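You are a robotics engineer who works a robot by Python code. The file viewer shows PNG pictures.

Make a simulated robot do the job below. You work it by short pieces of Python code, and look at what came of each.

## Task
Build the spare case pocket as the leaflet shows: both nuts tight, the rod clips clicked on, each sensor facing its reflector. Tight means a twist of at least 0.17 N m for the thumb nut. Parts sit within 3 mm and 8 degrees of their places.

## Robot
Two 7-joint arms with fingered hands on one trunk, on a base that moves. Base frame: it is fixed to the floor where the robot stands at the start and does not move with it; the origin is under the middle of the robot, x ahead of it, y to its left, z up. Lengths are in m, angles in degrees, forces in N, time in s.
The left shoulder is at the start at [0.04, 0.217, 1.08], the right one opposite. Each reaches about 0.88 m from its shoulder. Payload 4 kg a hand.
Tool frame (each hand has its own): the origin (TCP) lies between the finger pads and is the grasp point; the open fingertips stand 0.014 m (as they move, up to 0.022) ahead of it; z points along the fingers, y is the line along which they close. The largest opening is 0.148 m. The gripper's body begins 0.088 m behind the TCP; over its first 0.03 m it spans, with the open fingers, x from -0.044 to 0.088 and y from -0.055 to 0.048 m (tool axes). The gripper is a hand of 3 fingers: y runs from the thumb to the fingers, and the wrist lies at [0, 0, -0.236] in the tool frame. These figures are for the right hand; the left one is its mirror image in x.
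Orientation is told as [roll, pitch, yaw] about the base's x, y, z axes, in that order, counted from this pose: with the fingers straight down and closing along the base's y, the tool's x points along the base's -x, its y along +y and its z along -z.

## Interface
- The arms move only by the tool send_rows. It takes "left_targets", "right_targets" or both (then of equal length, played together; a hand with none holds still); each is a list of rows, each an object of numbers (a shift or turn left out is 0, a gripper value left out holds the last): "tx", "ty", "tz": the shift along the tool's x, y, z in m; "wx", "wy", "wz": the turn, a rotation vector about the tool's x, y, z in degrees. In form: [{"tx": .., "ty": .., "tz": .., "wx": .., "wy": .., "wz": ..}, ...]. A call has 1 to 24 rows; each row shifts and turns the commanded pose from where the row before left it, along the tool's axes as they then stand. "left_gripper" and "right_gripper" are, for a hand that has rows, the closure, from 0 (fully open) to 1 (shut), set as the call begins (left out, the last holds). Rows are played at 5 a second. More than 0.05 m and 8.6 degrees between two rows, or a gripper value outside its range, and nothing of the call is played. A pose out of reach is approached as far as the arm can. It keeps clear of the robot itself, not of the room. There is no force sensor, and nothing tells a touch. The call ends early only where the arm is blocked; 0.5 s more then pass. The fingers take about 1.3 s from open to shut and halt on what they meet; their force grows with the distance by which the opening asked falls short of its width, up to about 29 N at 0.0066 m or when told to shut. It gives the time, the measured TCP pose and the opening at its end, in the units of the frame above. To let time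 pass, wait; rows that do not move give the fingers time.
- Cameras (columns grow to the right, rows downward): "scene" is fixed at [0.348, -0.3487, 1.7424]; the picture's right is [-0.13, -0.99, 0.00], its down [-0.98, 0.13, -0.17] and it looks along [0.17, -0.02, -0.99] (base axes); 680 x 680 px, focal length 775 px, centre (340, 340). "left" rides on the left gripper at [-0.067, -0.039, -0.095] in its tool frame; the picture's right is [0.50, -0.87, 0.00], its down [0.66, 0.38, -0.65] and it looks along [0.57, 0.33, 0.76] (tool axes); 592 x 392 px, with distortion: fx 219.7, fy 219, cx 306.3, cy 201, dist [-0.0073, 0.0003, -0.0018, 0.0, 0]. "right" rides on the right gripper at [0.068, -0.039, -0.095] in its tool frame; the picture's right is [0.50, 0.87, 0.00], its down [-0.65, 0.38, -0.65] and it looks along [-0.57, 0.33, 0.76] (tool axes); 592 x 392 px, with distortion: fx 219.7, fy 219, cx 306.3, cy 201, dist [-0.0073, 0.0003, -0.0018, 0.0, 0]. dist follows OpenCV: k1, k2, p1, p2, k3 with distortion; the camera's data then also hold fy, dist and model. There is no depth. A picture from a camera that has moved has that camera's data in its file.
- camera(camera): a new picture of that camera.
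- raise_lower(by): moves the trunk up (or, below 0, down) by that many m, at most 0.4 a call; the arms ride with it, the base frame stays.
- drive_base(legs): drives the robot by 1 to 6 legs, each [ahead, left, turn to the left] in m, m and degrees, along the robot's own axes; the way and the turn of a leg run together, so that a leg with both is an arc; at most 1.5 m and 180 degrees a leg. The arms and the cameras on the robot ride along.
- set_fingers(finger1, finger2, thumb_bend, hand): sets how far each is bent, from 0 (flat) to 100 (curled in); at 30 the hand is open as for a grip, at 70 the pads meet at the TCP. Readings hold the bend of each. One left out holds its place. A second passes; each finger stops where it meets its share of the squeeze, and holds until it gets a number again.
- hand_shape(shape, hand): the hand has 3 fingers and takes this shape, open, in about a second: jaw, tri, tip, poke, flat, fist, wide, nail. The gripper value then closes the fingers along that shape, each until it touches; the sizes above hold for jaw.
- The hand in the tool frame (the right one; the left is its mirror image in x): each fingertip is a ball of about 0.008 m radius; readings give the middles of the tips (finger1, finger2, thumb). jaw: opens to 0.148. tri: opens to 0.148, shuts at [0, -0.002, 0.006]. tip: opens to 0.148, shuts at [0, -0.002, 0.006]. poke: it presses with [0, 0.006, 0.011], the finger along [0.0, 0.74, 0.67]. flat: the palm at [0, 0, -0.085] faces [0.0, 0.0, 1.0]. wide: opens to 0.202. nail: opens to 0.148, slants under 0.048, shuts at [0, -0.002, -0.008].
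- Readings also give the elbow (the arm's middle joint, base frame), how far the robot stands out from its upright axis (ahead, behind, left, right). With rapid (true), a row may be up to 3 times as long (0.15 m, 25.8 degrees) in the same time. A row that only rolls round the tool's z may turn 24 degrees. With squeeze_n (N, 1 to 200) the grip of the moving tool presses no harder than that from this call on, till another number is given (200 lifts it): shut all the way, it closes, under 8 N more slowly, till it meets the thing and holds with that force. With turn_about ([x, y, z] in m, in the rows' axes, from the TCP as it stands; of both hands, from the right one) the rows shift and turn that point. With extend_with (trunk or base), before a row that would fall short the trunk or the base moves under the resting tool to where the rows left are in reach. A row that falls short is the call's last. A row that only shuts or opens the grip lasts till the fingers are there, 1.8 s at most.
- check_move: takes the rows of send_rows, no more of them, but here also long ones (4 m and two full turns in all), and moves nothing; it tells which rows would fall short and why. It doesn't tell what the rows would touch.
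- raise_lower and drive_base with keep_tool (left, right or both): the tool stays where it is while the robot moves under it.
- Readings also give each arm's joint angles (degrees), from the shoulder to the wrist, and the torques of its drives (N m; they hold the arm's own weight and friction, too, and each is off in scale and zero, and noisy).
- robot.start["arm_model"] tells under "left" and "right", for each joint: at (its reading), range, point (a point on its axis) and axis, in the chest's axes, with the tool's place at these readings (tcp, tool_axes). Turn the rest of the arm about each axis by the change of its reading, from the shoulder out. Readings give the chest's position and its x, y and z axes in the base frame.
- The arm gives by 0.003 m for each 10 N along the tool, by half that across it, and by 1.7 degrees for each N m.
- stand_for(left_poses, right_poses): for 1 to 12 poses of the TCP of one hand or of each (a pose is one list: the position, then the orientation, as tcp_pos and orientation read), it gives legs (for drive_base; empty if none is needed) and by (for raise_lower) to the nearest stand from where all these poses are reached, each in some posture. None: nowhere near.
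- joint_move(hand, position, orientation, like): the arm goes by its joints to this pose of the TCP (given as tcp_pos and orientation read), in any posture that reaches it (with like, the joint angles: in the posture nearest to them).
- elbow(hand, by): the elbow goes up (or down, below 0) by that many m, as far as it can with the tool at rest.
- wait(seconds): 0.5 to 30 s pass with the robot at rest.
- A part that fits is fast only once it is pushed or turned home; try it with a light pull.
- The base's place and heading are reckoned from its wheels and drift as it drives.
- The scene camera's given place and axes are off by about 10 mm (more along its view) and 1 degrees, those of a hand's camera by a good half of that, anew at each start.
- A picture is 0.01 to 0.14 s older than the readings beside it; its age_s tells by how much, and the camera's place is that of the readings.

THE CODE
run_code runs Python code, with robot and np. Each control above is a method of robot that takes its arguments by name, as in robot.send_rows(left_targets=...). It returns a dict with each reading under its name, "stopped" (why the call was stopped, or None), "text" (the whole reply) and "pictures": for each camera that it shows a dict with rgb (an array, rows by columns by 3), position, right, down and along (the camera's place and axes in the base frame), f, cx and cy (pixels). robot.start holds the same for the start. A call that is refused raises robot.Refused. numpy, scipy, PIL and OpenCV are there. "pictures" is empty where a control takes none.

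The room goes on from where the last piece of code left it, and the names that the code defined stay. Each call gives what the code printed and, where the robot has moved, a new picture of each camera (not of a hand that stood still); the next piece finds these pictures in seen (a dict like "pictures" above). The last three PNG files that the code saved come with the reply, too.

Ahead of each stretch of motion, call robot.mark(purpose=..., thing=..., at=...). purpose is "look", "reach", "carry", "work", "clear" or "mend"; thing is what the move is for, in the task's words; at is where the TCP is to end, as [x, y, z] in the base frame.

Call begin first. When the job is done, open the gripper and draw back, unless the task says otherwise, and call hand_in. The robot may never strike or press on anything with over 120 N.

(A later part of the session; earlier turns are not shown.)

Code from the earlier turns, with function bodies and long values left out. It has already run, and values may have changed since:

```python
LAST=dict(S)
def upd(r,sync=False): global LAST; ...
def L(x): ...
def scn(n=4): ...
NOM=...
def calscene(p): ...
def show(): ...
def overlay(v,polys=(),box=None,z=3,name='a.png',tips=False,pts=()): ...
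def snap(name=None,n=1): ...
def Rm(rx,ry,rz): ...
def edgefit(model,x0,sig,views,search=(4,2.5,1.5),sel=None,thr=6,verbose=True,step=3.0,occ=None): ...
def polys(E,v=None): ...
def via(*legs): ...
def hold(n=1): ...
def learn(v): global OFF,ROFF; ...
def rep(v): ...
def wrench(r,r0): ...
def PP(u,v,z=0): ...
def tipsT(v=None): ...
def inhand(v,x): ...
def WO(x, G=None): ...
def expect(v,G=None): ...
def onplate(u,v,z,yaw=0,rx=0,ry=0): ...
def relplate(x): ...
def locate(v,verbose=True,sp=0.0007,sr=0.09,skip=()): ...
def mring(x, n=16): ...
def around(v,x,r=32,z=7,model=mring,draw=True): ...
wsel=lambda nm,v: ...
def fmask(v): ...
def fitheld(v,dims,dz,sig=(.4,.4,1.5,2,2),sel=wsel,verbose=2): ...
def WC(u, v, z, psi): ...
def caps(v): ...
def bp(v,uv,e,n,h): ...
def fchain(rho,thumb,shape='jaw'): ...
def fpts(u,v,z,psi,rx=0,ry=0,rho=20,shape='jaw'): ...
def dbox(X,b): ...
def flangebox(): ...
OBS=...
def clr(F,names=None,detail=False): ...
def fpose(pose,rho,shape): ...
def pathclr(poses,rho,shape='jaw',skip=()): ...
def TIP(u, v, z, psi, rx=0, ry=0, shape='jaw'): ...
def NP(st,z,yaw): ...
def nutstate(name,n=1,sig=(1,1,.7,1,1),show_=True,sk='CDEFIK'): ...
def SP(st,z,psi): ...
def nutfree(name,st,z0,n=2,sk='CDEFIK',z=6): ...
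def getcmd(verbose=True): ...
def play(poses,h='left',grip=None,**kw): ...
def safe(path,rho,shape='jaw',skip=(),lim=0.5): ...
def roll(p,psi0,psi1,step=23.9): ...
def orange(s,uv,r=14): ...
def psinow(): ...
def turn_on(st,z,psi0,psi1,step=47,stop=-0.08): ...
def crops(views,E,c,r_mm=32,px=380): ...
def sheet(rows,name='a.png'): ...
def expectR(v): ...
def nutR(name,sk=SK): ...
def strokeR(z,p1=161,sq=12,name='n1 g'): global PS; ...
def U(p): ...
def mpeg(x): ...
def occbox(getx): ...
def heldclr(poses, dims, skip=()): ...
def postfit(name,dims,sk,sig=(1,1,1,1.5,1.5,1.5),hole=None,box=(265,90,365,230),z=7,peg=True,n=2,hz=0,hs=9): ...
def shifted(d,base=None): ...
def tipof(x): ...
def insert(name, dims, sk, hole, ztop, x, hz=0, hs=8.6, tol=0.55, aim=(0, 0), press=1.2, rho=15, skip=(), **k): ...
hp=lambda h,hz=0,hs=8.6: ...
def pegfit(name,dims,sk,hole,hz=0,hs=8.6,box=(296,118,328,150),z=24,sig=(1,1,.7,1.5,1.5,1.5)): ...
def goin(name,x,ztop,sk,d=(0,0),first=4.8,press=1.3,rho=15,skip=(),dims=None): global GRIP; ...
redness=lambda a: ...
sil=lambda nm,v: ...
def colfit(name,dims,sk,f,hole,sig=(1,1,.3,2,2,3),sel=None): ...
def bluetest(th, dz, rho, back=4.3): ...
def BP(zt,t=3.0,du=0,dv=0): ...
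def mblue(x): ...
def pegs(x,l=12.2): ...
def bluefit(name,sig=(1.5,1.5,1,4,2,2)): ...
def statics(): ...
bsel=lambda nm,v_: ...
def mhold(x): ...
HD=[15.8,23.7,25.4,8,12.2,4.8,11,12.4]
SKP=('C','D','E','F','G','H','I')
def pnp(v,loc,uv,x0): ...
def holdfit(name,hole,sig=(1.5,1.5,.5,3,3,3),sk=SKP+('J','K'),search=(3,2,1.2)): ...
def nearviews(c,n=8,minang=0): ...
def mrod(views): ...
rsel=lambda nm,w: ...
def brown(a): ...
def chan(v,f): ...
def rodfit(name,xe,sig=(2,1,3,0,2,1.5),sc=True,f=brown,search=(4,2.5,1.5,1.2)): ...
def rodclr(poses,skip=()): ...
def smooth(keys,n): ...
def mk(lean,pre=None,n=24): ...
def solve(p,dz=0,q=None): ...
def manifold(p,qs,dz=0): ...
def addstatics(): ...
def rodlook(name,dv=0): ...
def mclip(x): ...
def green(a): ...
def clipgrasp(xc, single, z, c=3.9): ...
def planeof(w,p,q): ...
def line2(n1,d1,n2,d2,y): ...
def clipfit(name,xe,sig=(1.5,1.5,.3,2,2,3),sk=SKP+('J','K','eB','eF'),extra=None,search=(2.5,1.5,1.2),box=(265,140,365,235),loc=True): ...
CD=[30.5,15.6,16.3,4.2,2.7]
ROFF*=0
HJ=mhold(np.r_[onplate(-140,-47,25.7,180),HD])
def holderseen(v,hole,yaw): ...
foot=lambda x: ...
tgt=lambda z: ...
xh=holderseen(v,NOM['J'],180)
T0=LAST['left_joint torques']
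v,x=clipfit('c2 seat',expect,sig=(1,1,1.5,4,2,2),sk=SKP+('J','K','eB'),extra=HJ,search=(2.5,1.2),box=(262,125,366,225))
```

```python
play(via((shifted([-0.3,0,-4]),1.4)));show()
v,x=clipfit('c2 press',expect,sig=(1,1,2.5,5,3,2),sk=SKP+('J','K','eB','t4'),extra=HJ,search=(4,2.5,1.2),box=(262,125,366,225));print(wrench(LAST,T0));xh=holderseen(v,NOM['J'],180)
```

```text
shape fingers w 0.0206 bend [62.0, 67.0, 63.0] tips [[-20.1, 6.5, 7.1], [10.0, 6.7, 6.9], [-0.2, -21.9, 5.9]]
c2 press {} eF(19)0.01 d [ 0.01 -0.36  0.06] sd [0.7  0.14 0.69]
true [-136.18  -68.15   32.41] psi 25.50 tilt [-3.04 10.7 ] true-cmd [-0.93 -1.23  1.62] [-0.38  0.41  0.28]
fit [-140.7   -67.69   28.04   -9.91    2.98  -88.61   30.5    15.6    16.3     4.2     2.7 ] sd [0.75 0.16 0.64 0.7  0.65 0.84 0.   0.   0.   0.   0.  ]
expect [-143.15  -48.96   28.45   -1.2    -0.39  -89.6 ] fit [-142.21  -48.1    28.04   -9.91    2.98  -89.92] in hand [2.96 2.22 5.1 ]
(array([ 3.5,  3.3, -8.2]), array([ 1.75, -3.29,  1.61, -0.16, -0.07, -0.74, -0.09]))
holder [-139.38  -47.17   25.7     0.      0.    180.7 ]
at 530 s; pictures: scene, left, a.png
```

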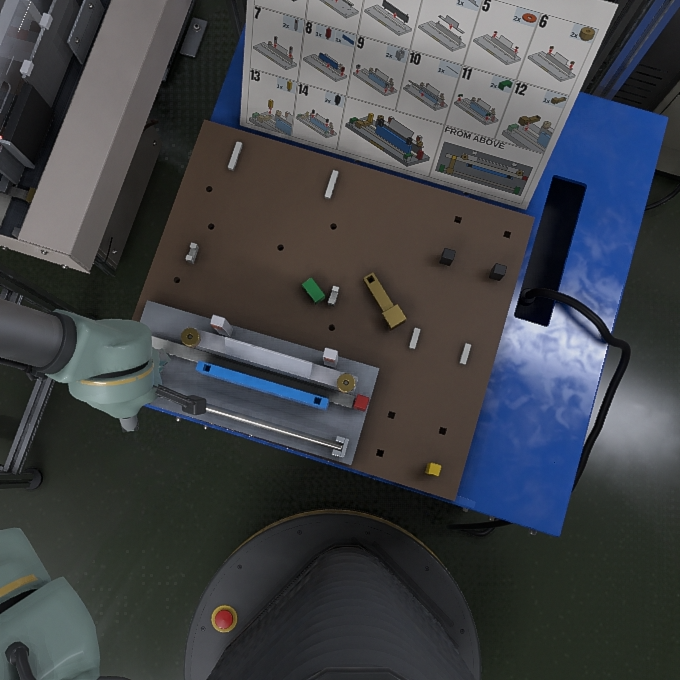

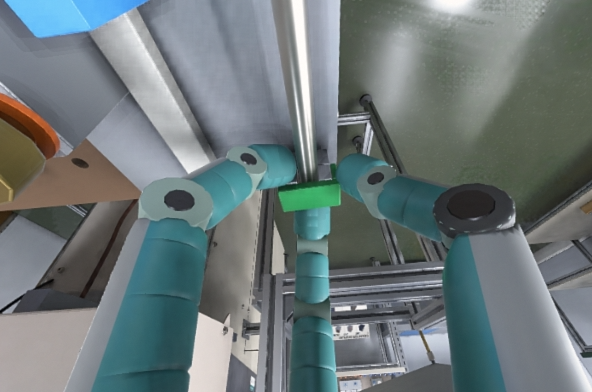

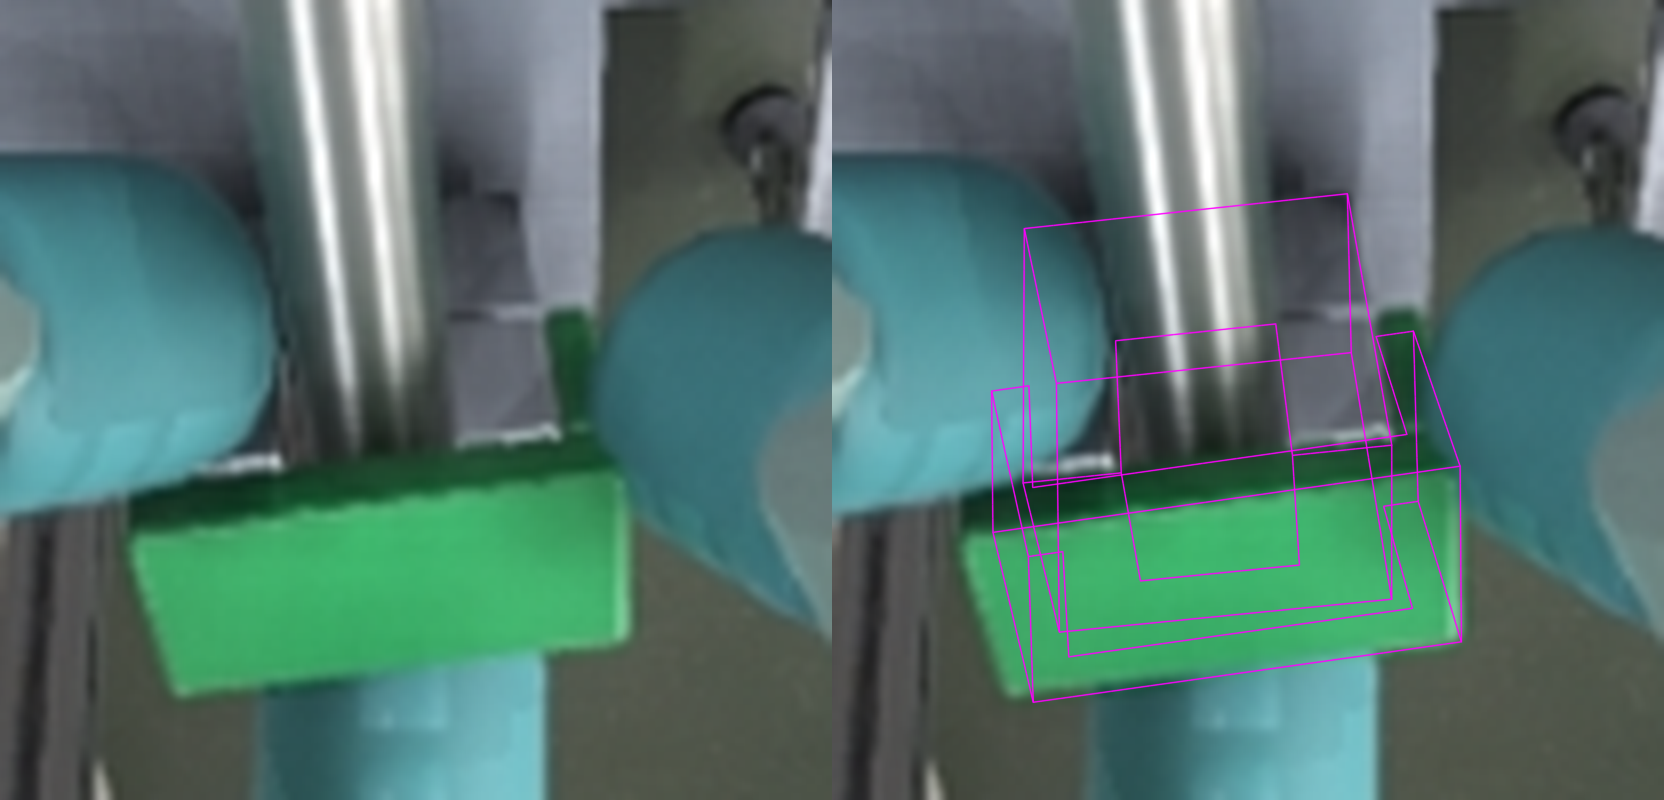

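```python
xs=edgefit(mclip,np.r_[xh[0],xh[1],30,0,0,xh[5]+90,CD],[1,1,1,2,2,2]+[0]*5,[v],search=(2.5,1.5,1.0),step=1.0,thr=4);print(relplate(xs),relplate(xh))
box=(270,145,355,220)
sheet([[overlay(v,box=box,z=10,name=None),overlay(v,polys(mclip(xs))+polys(mhold(xh)),box=box,z=10,name=None)]])
print(tipsT(v) if 'tipsT' in globals() else '')
```

```text
fit [-136.12  -66.24   31.76   -4.64   -0.14  274.02   30.5    15.6    16.3     4.2     2.7 ] sd [0.19 0.06 0.16 0.34 0.54 0.63 0.   0.   0.   0.   0.  ]
[-137.6   -46.76   31.76   -4.64   -0.14  272.71] [-139.38  -47.17   25.7     0.      0.    180.7 ]
[[-122.5  -54.1   21.8]
 [-149.2  -66.8   27.8]
 [-127.7  -88.1   25.9]]
at 530 s; pictures: a.png
```

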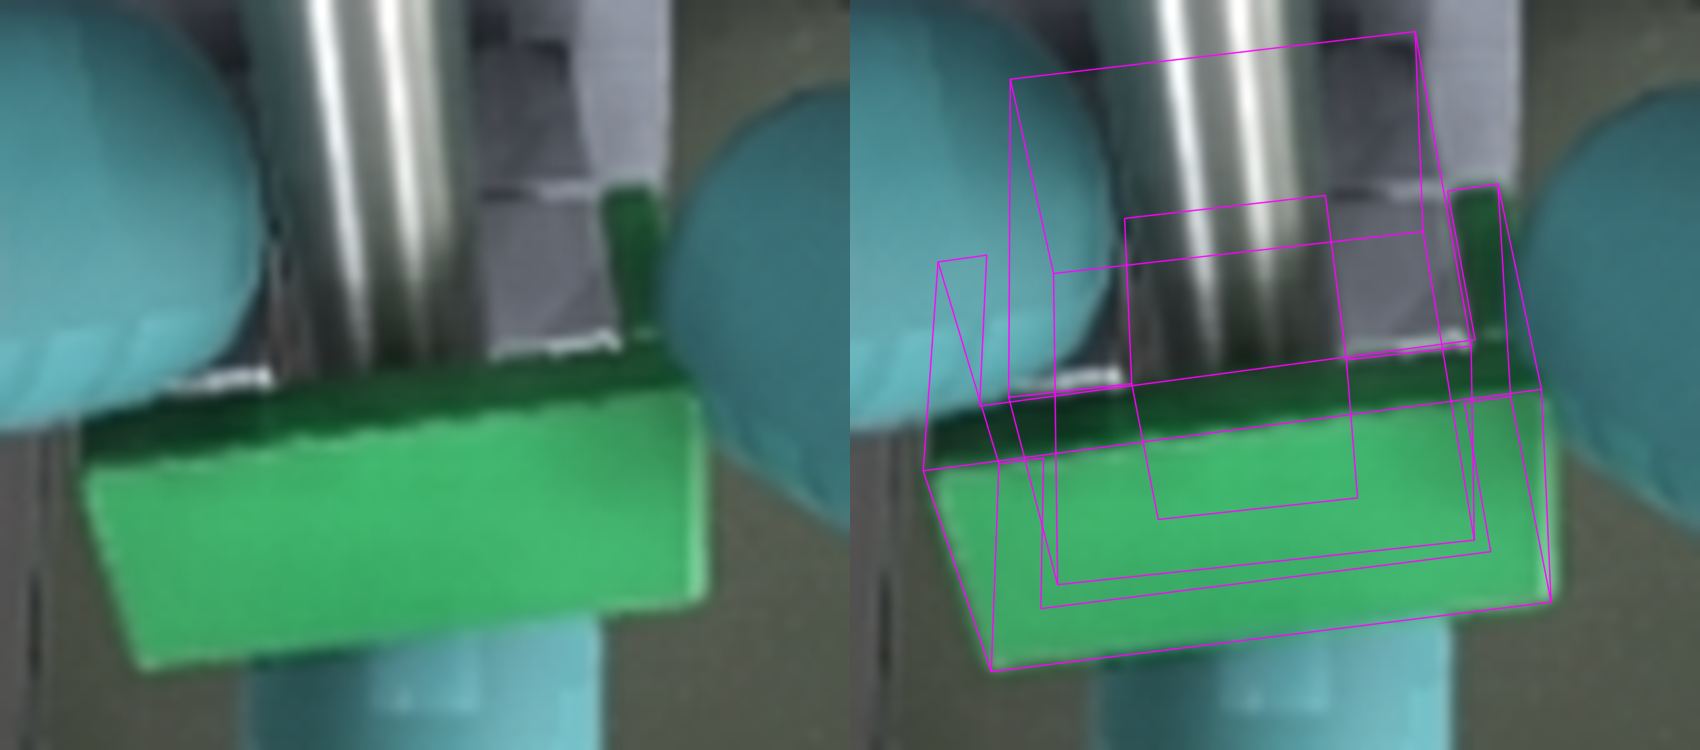

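```python
robot.mark(purpose='clear',thing='left rod clip',at=L(TIP(*PP(-138,-47,46),31.3)[0]))
OFF=np.array([0.8,0.6,-0.9]);ROFF*=0
play([shifted([0,0,1.0]),shifted([0,0,2.0]),shifted([0,0,2.5])],grip=0.73,squeeze_n=20);show()
play(via((shifted([0,0,10]),5),(TIP(*PP(-138.5,-47,47),31.3),6,4)))
v=locate(snap('c2 free',2),skip=SKP+('J','K','eB'));rep(v);xh=holderseen(v,NOM['J'],180)
S=calscene(scn(4));S['name']='sc'
xs=edgefit(mclip,np.r_[xh[0]+0.8,xh[1],30.8,0,0,xh[5]+90,CD],[2,1,2,3,2,2]+[0]*5,[v],search=(3,2,1.0),step=1.0,thr=4);print(relplate(xs),relplate(xh))
c=PP(-140,-47,20);sheet([crops([v],None,c,22,800)+crops([v],mclip(xs)+mhold(xh),c,22,800)])
```

```text
shape jaw w 0.0414 bend [59.0, 58.0, 59.0] tips [[-25.4, 13.5, 5.1], [25.4, 14.7, 6.8], [0.2, -29.1, 5.8]]
c2 free {'t4': 0.06} eF(21)-0.02 d [-0.66 -1.46  0.25] sd [0.28 0.14 0.28]
true [-135.92  -65.72   52.54] psi 31.45 tilt [-0.09 -0.05] true-cmd [ 1.89  1.39 -0.96] [-0.09 -0.05  0.15]
holder [-140.32  -47.22   25.7     0.      0.    181.77]
fit [-138.62  -66.3    29.87   -0.95    0.2   273.65   30.5    15.6    16.3     4.2     2.7 ] sd [0.14 0.05 0.21 0.39 0.44 0.38 0.   0.   0.   0.   0.  ]
[-140.11  -46.75   29.87   -0.95    0.2   272.34] [-140.32  -47.22   25.7     0.      0.    181.77]
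at 533 s; pictures: scene, left, a.png
```

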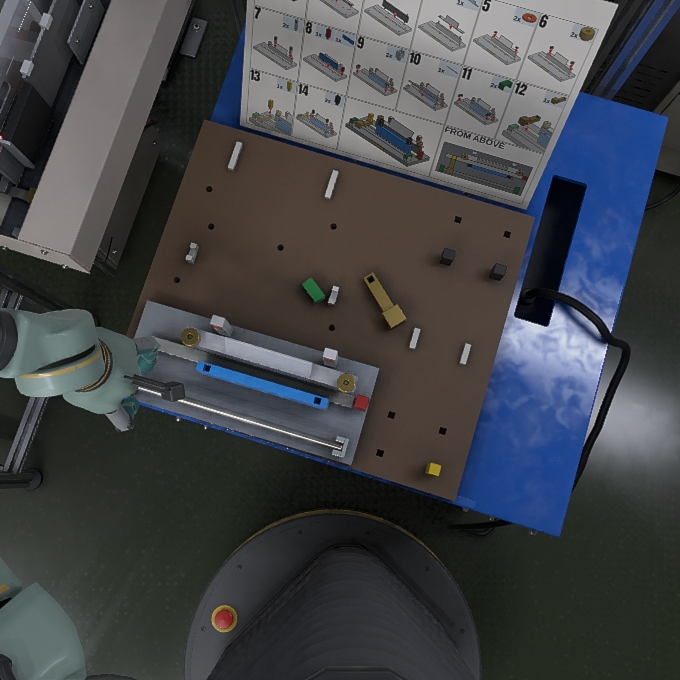

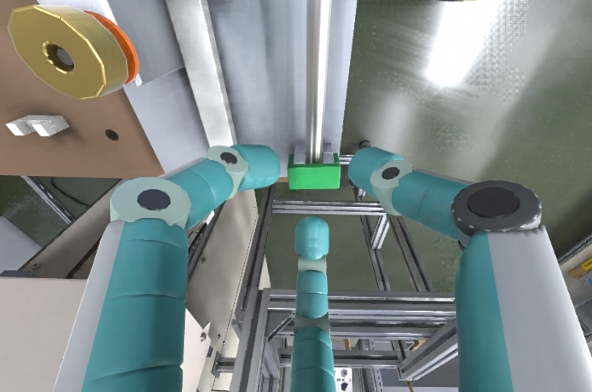

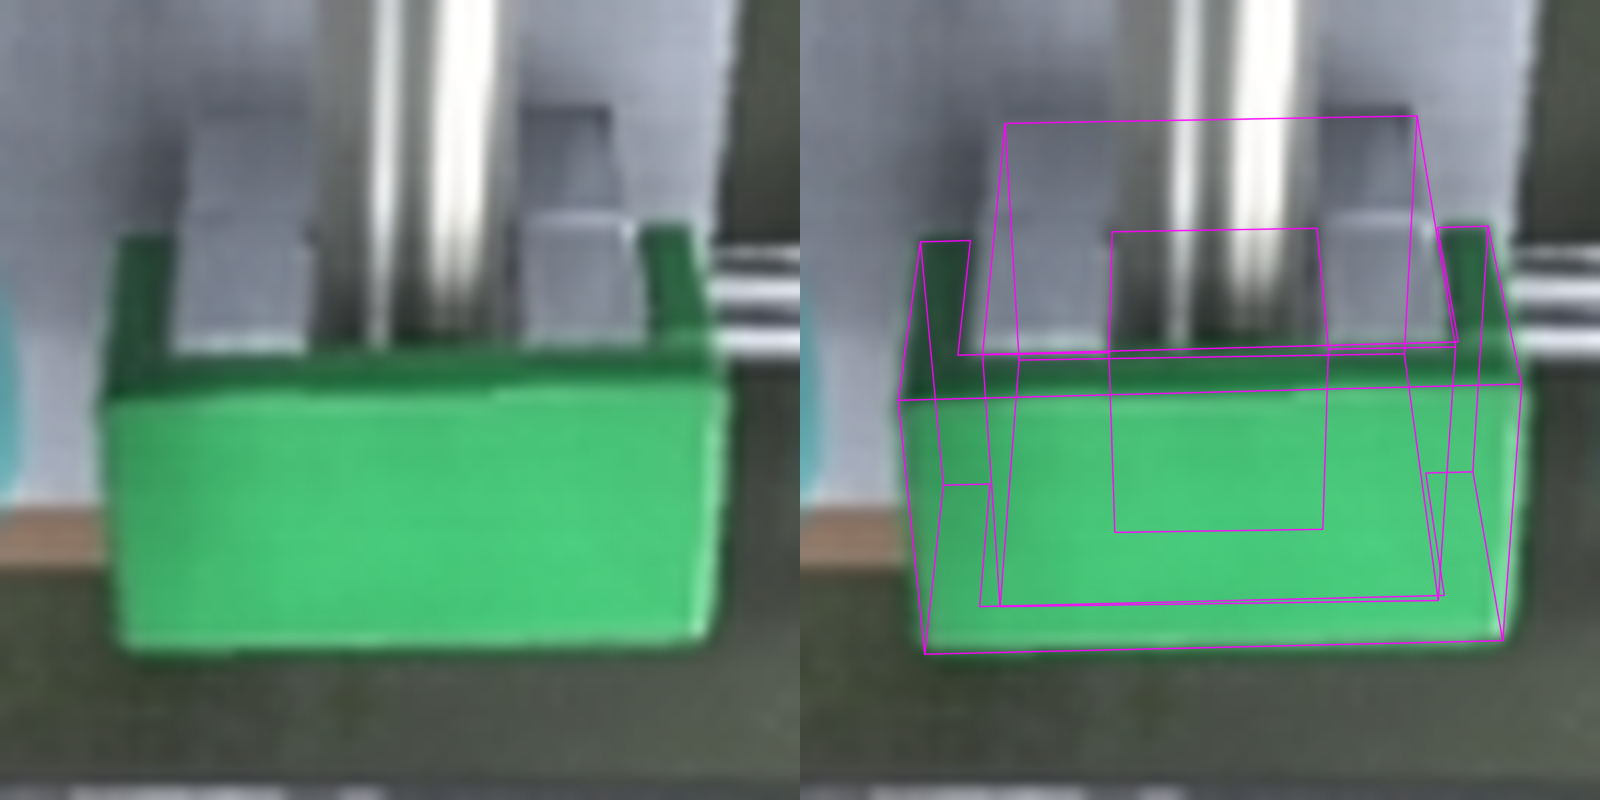

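```python
learn(v);ROFF*=0;OFF=np.array([1.5,1.0,-1.0]);OBS['cJ']=np.r_[onplate(-140,-47,29.9,90),CD[:3]]
pz=lambda z:TIP(*PP(-138.7,-46.9,z),31.3)
robot.mark(purpose='work',thing='left rod clip',at=L(pz(36.5)[0]))
play(via((pz(43),1.5)),grip=1.0,squeeze_n=20)
play(via((pz(38),2.5)));show();T0=LAST['left_joint torques']
play(via((pz(30),2)));show();print(wrench(LAST,T0))
v=locate(snap('c2 top1',1),skip=SKP+('J','K','eB','t4'));rep(v)
sheet([[overlay(v,polys(HJ)+polys(mclip(np.r_[onplate(-140,-47,29.9,90),CD])),box=(250,110,380,240),z=6,name=None),overlay(v,box=(250,110,380,240),z=6,name=None)]])
```

```text
shape jaw w 0.0 bend [70.0, 70.0, 70.0] tips [[-5.3, 4.1, 6.2], [5.4, 4.2, 5.5], [0.0, -4.6, 6.1]]
shape jaw w 0.0 bend [70.0, 71.0, 70.0] tips [[-5.3, 4.1, 6.2], [3.8, 4.6, 5.9], [-0.4, -3.9, 6.8]]
(array([  2.5,   0.1, -26.5]), array([-2.63, -6.19, -1.64, -0.81,  0.14, -0.44,  0.06]))
c2 top1 {} eF(19)-0.01 eL(18)-0.03 d [ 0.88 -0.32 -0.57] sd [0.42 0.15 0.57]
true [-139.25  -67.82   45.36] psi 31.64 tilt [0.11 0.47] true-cmd [-0.54 -0.41  8.76] [0.11 0.47 0.34]
at 536 s; pictures: scene, left, a.png
```

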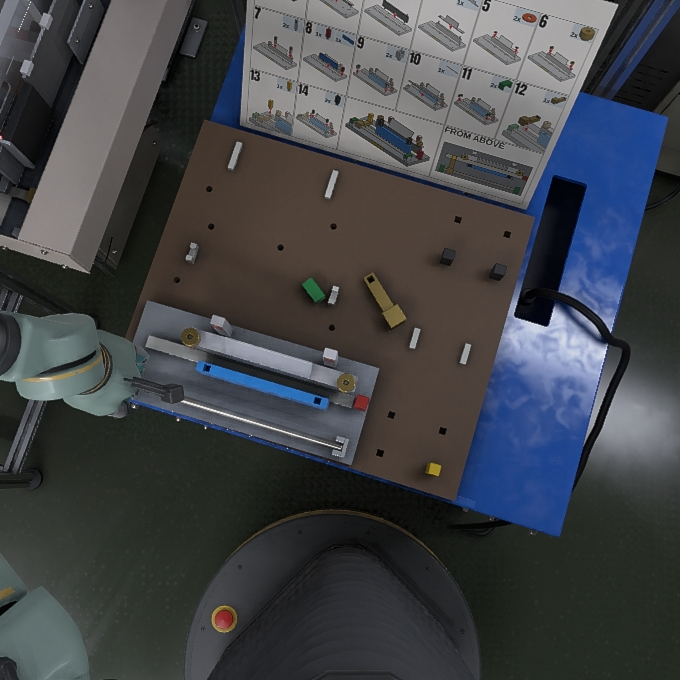

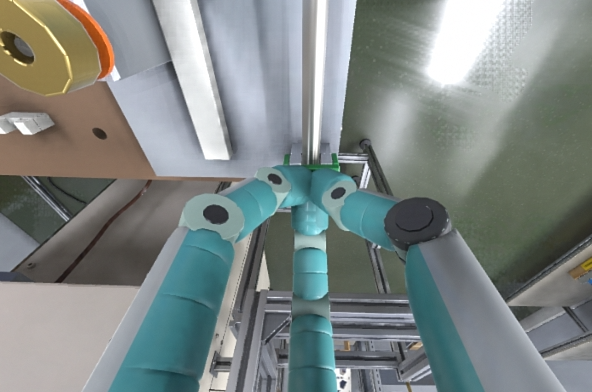

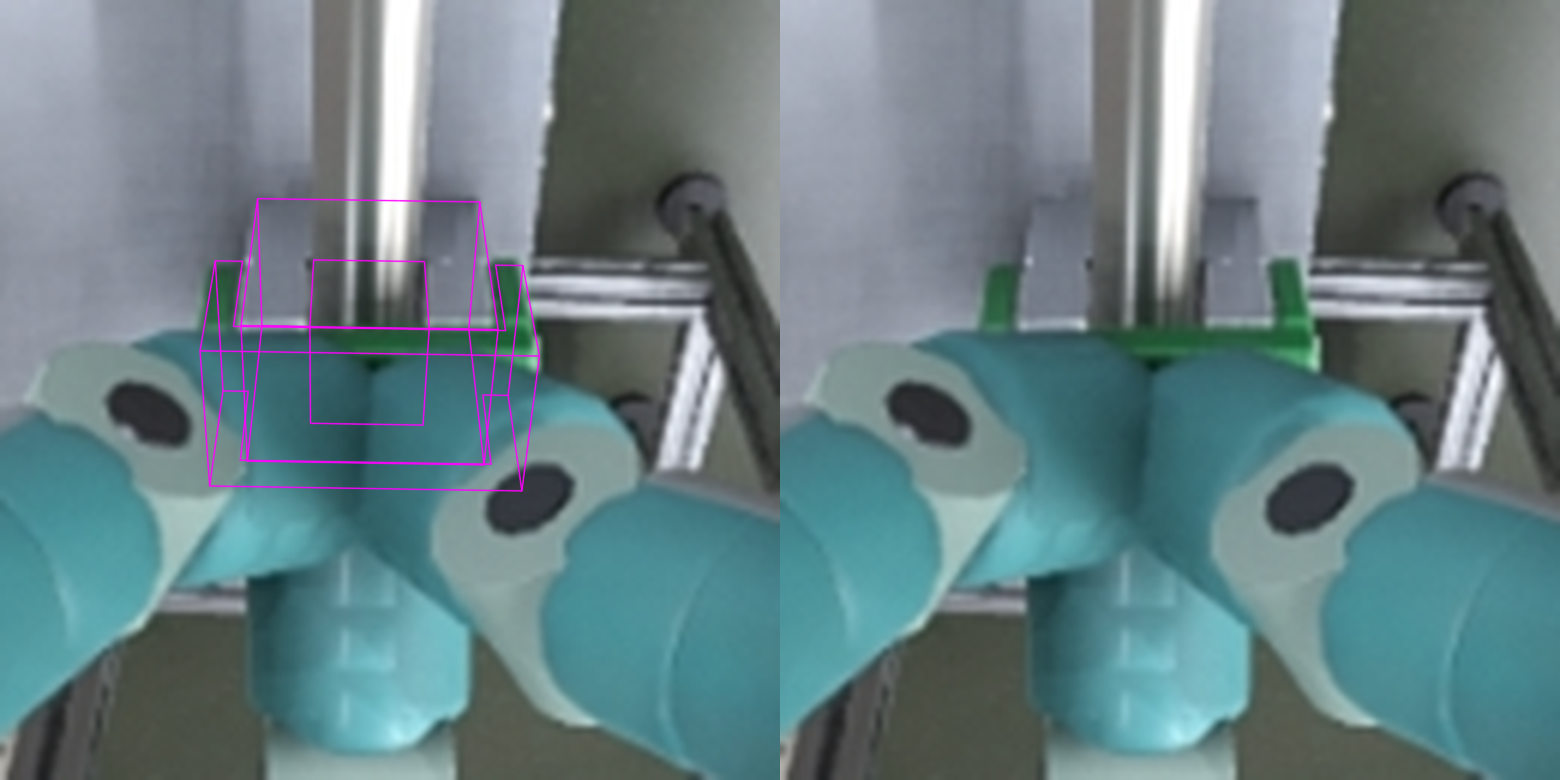

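```python
gp=TIP(*PP(-152.6,-46.9,23.5),31.3)
robot.mark(purpose='work',thing='left rod clip',at=L(gp[0]))
play(via((pz(43),5)))
path=via((TIP(*PP(-146,-46.9,44),31.3),4),(TIP(*PP(-152.6,-46.9,39),31.3),5),(gp,6))
print(pathclr(path,30),clr(fpose(gp,30,'jaw'),['cJ','hJ'],True),clr(fpose(gp,[25.2,6,25.2],'jaw'),['cJ','hJ','rodP'],True))
play(path,grip=0.70,squeeze_n=10);show()
play(hold(1),grip=1.0,squeeze_n=10);show()
va=locate(snap('c2 pinch',2),skip=SKP+('J','K','eB','t4'));rep(va);T0=LAST['left_joint torques']
CJ=mclip(np.r_[onplate(-140,-47,29.9,90),CD])
sheet([[overlay(va,box=(262,115,366,215),z=8,name=None),overlay(va,polys(HJ)+polys(CJ),box=(262,115,366,215),z=8,name=None)]])
```

```text
{'plate': 15.4, 'strip': 21.3, 'hJ': 6.0, 'rodP': 12.9, 'cJ': 2.6} {'hJ': [6.2, 26.7, 6.0], 'cJ': [2.8, 26.8, 2.6]} {'hJ': [2.1, 2.7, 1.9], 'rodP': [8.9, 8.6, 8.7], 'cJ': [-1.3, 2.8, -1.5]}
shape jaw w 0.0437 bend [58.0, 58.0, 58.0] tips [[-25.5, 15.0, 6.2], [25.7, 15.2, 5.7], [-0.4, -29.9, 6.3]]
shape jaw w 0.029 bend [60.0, 66.0, 61.0] tips [[-22.6, 13.9, 6.1], [13.3, 8.5, 6.7], [-0.4, -25.4, 6.0]]
c2 pinch {} eF(15)-0.00 eL(4)0.04 d [-0.57  0.16  0.36] sd [0.42 0.15 0.57]
true [-151.65  -67.33   29.21] psi 31.42 tilt [-0.15 -0.08] true-cmd [ 0.96  0.39 -0.89] [-0.15 -0.08  0.12]
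at 541 s; pictures: scene, left, a.png
```

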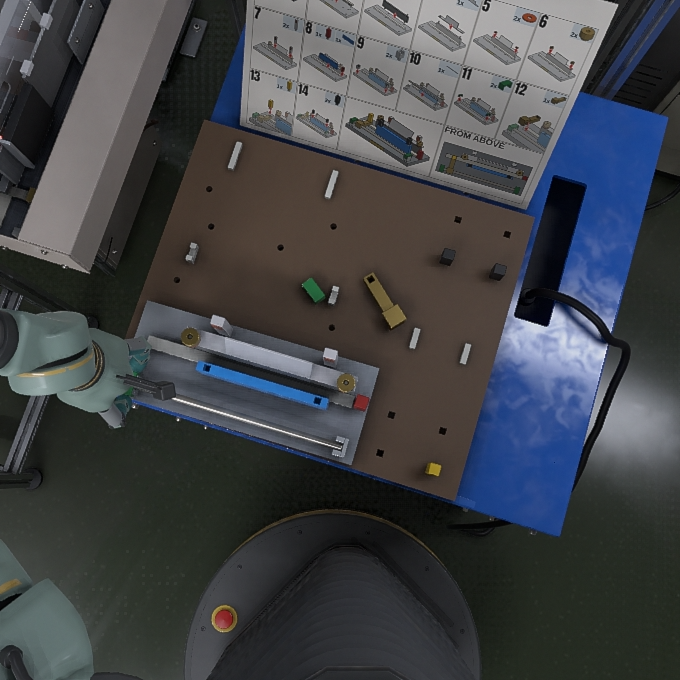

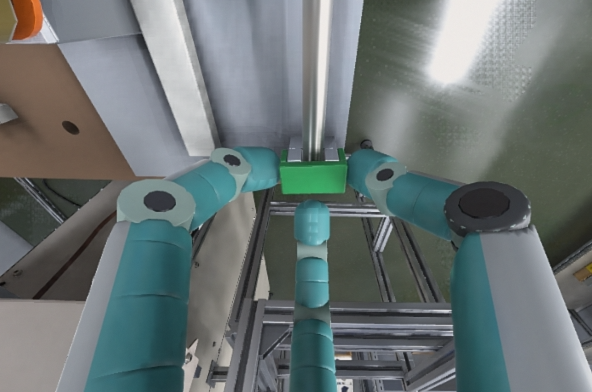

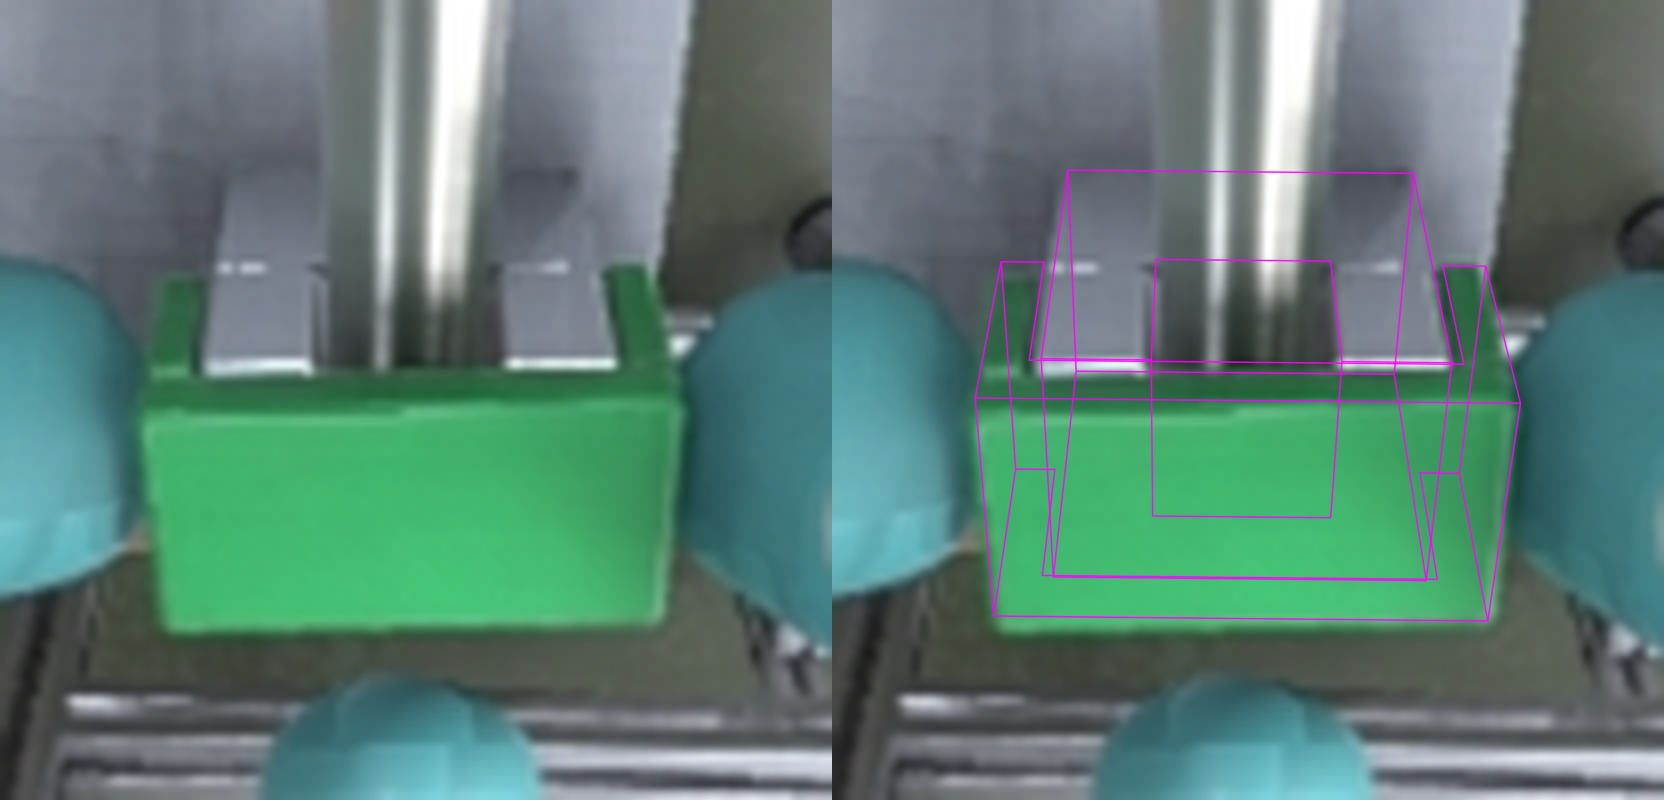

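```python
play(via((shifted([0,0,3.2]),1.1)));show()
vb_=locate(snap('c2 pull',2),skip=SKP+('J','K','eB','t4'));rep(vb_);print(wrench(LAST,T0))
box=(262,115,366,215)
sheet([[overlay(va,box=box,z=8,name=None),overlay(vb_,box=box,z=8,name=None)],[overlay(va,polys(HJ),box=box,z=8,name=None),overlay(vb_,polys(HJ),box=box,z=8,name=None)]])
```

```text
shape jaw w 0.0243 bend [61.0, 73.0, 61.0] tips [[-19.7, 12.8, 5.1], [1.6, 0.7, 3.0], [0.5, -22.9, 5.7]]
c2 pull {} eF(16)0.02 eL(5)0.01 d [ 0.53 -0.52 -0.26] sd [0.41 0.15 0.58]
true [-151.67  -67.51   30.73] psi 31.37 tilt [-0.13 -0.06] true-cmd [ 0.94  0.22 -2.57] [-0.13 -0.06  0.07]
(array([-1.4,  1.8,  0.5]), array([ 0.64,  0.77,  0.41, -1.04, -0.12,  0.14, -0.02]))
at 542 s; pictures: scene, left, a.png
```

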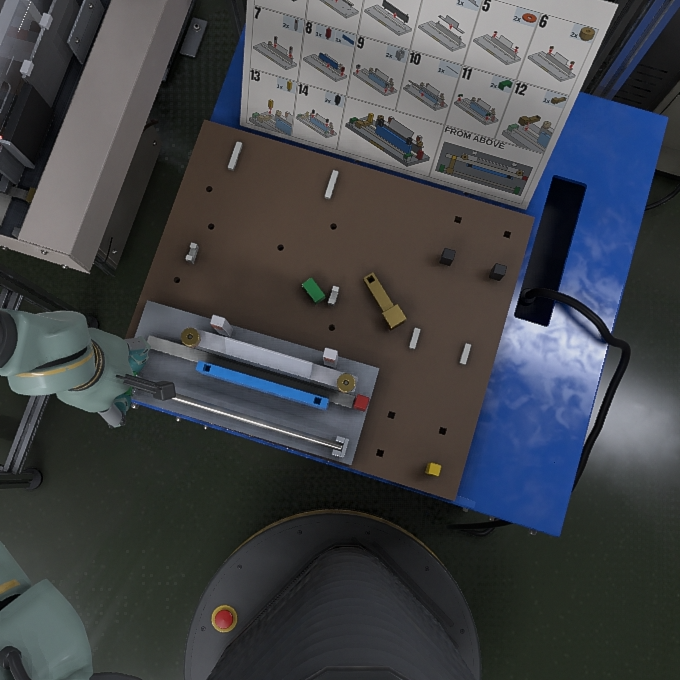

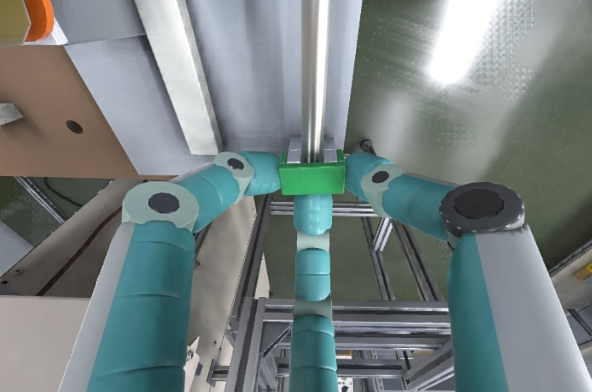

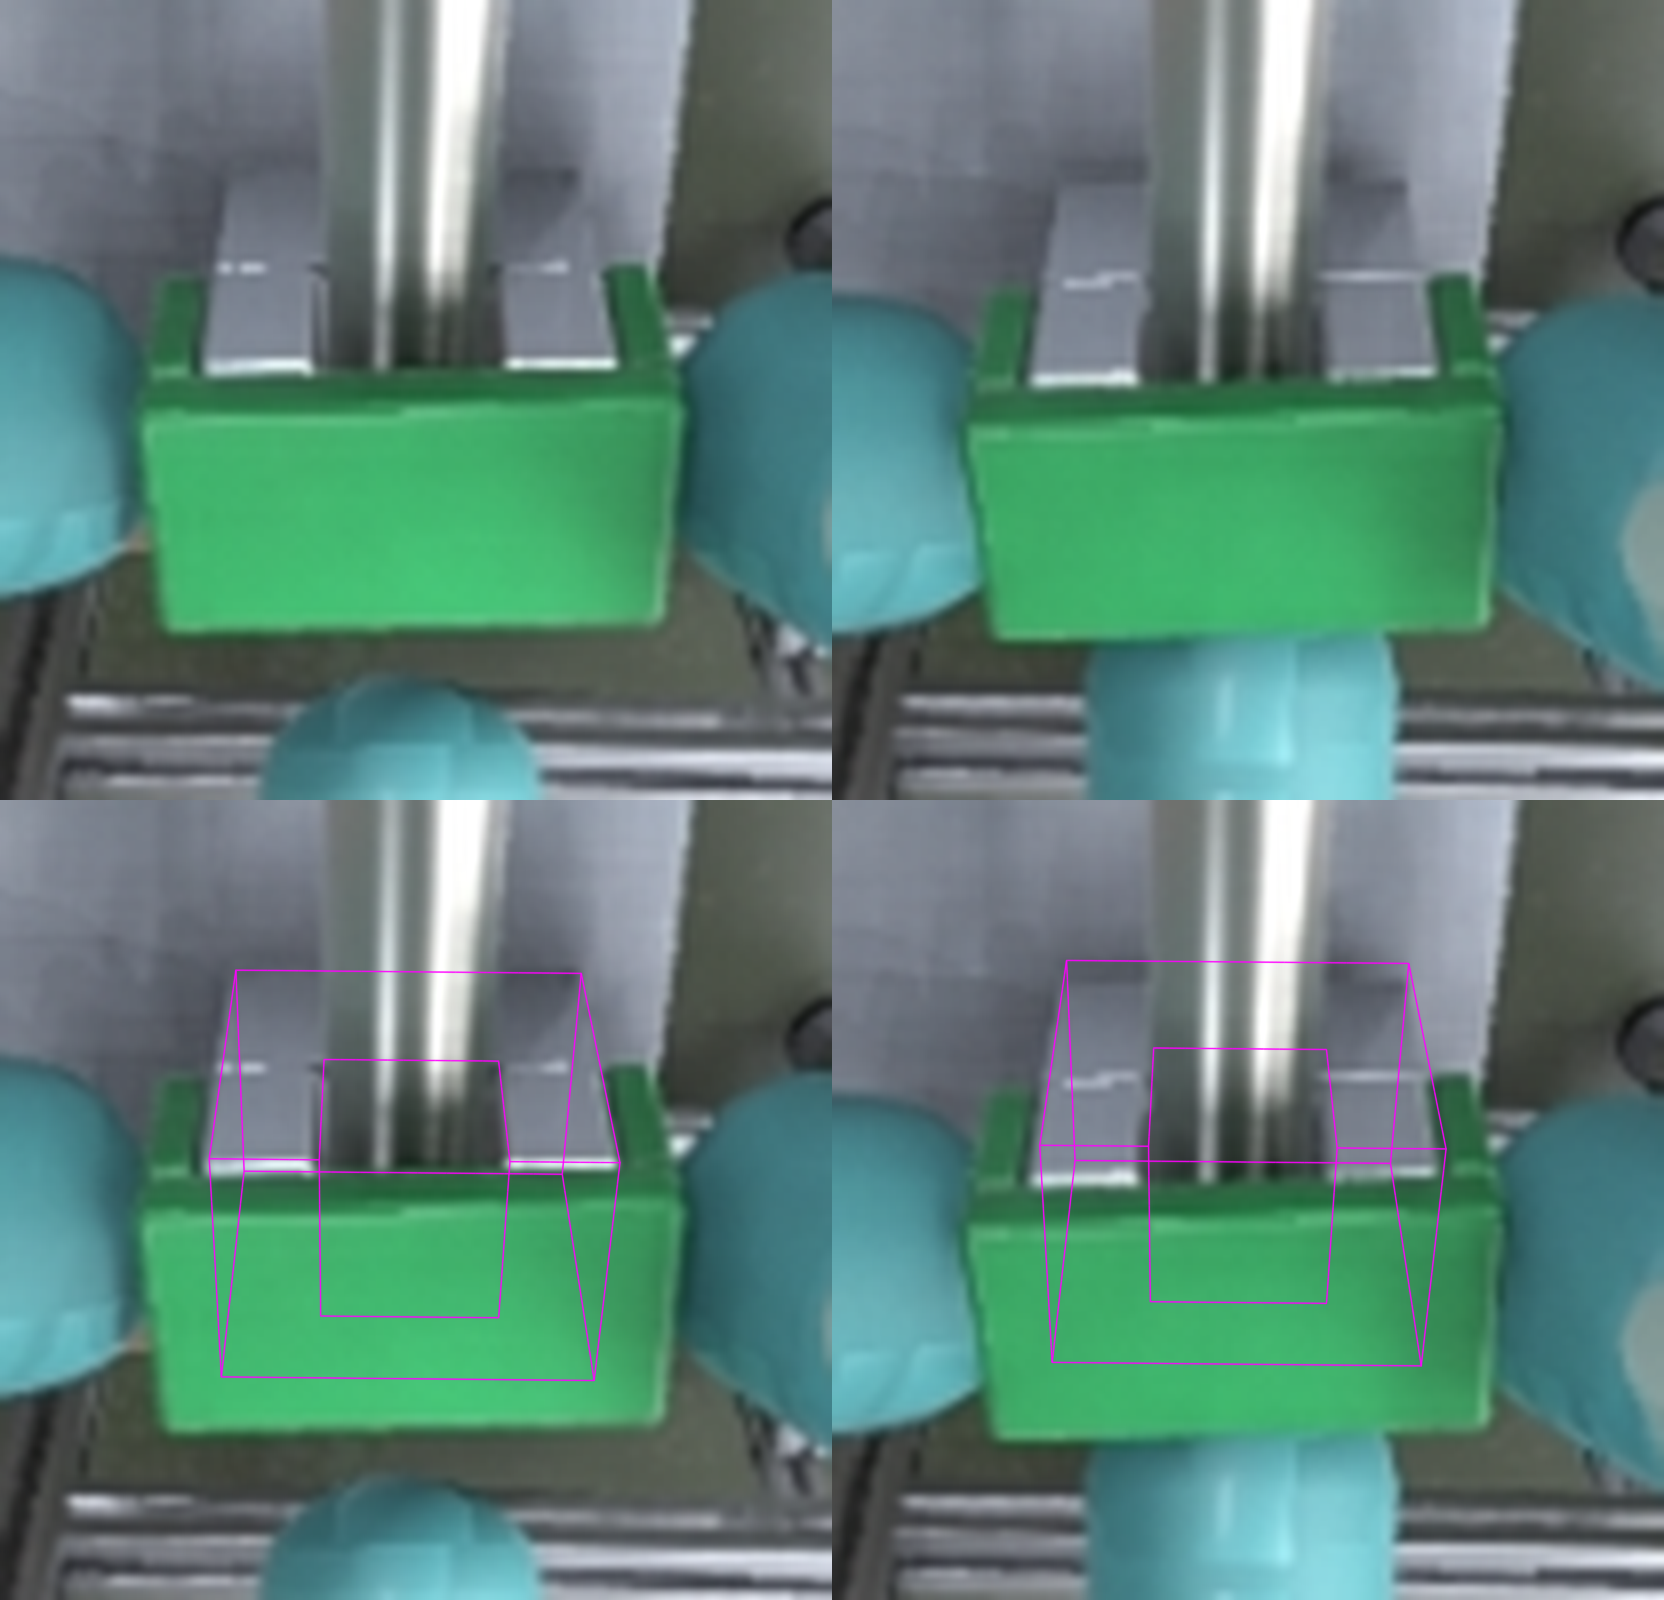

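```python
upd(robot.set_fingers(finger2=62,hand='left'));show()
vc_=locate(snap('c2 pull2',2),skip=SKP+('J','K','eB','t4'));rep(vc_)
xh=edgefit(mhold,np.r_[onplate(-140,-47,28,180),HD],[.5,.7,2,1,1,2]+[0]*8,[vc_],search=(2,1.0),step=1.0,thr=4,verbose=0,sel=lambda nm,w:'z+' not in nm and nm!='fl');print('holder',relplate(xh))
sheet([[overlay(vb_,box=box,z=8,name=None),overlay(vc_,box=box,z=8,name=None)],[overlay(vb_,polys(HJ),box=box,z=8,name=None),overlay(vc_,polys(HJ),box=box,z=8,name=None)]])
```

```text
shape fingers w 0.0272 bend [61.0, 70.0, 61.0] tips [[-19.9, 14.0, 4.8], [8.1, 4.8, 2.9], [0.5, -22.9, 5.7]]
c2 pull2 {} eF(16)-0.00 eL(6)-0.02 d [ 0.49 -0.45 -0.25] sd [0.41 0.15 0.58]
true [-151.69  -67.55   30.76] psi 31.36 tilt [-0.14 -0.05] true-cmd [ 0.92  0.18 -2.54] [-0.14 -0.05  0.06]
holder [-140.62  -46.47   28.12    0.69    0.09  181.62]
at 543 s; pictures: scene, a.png
```

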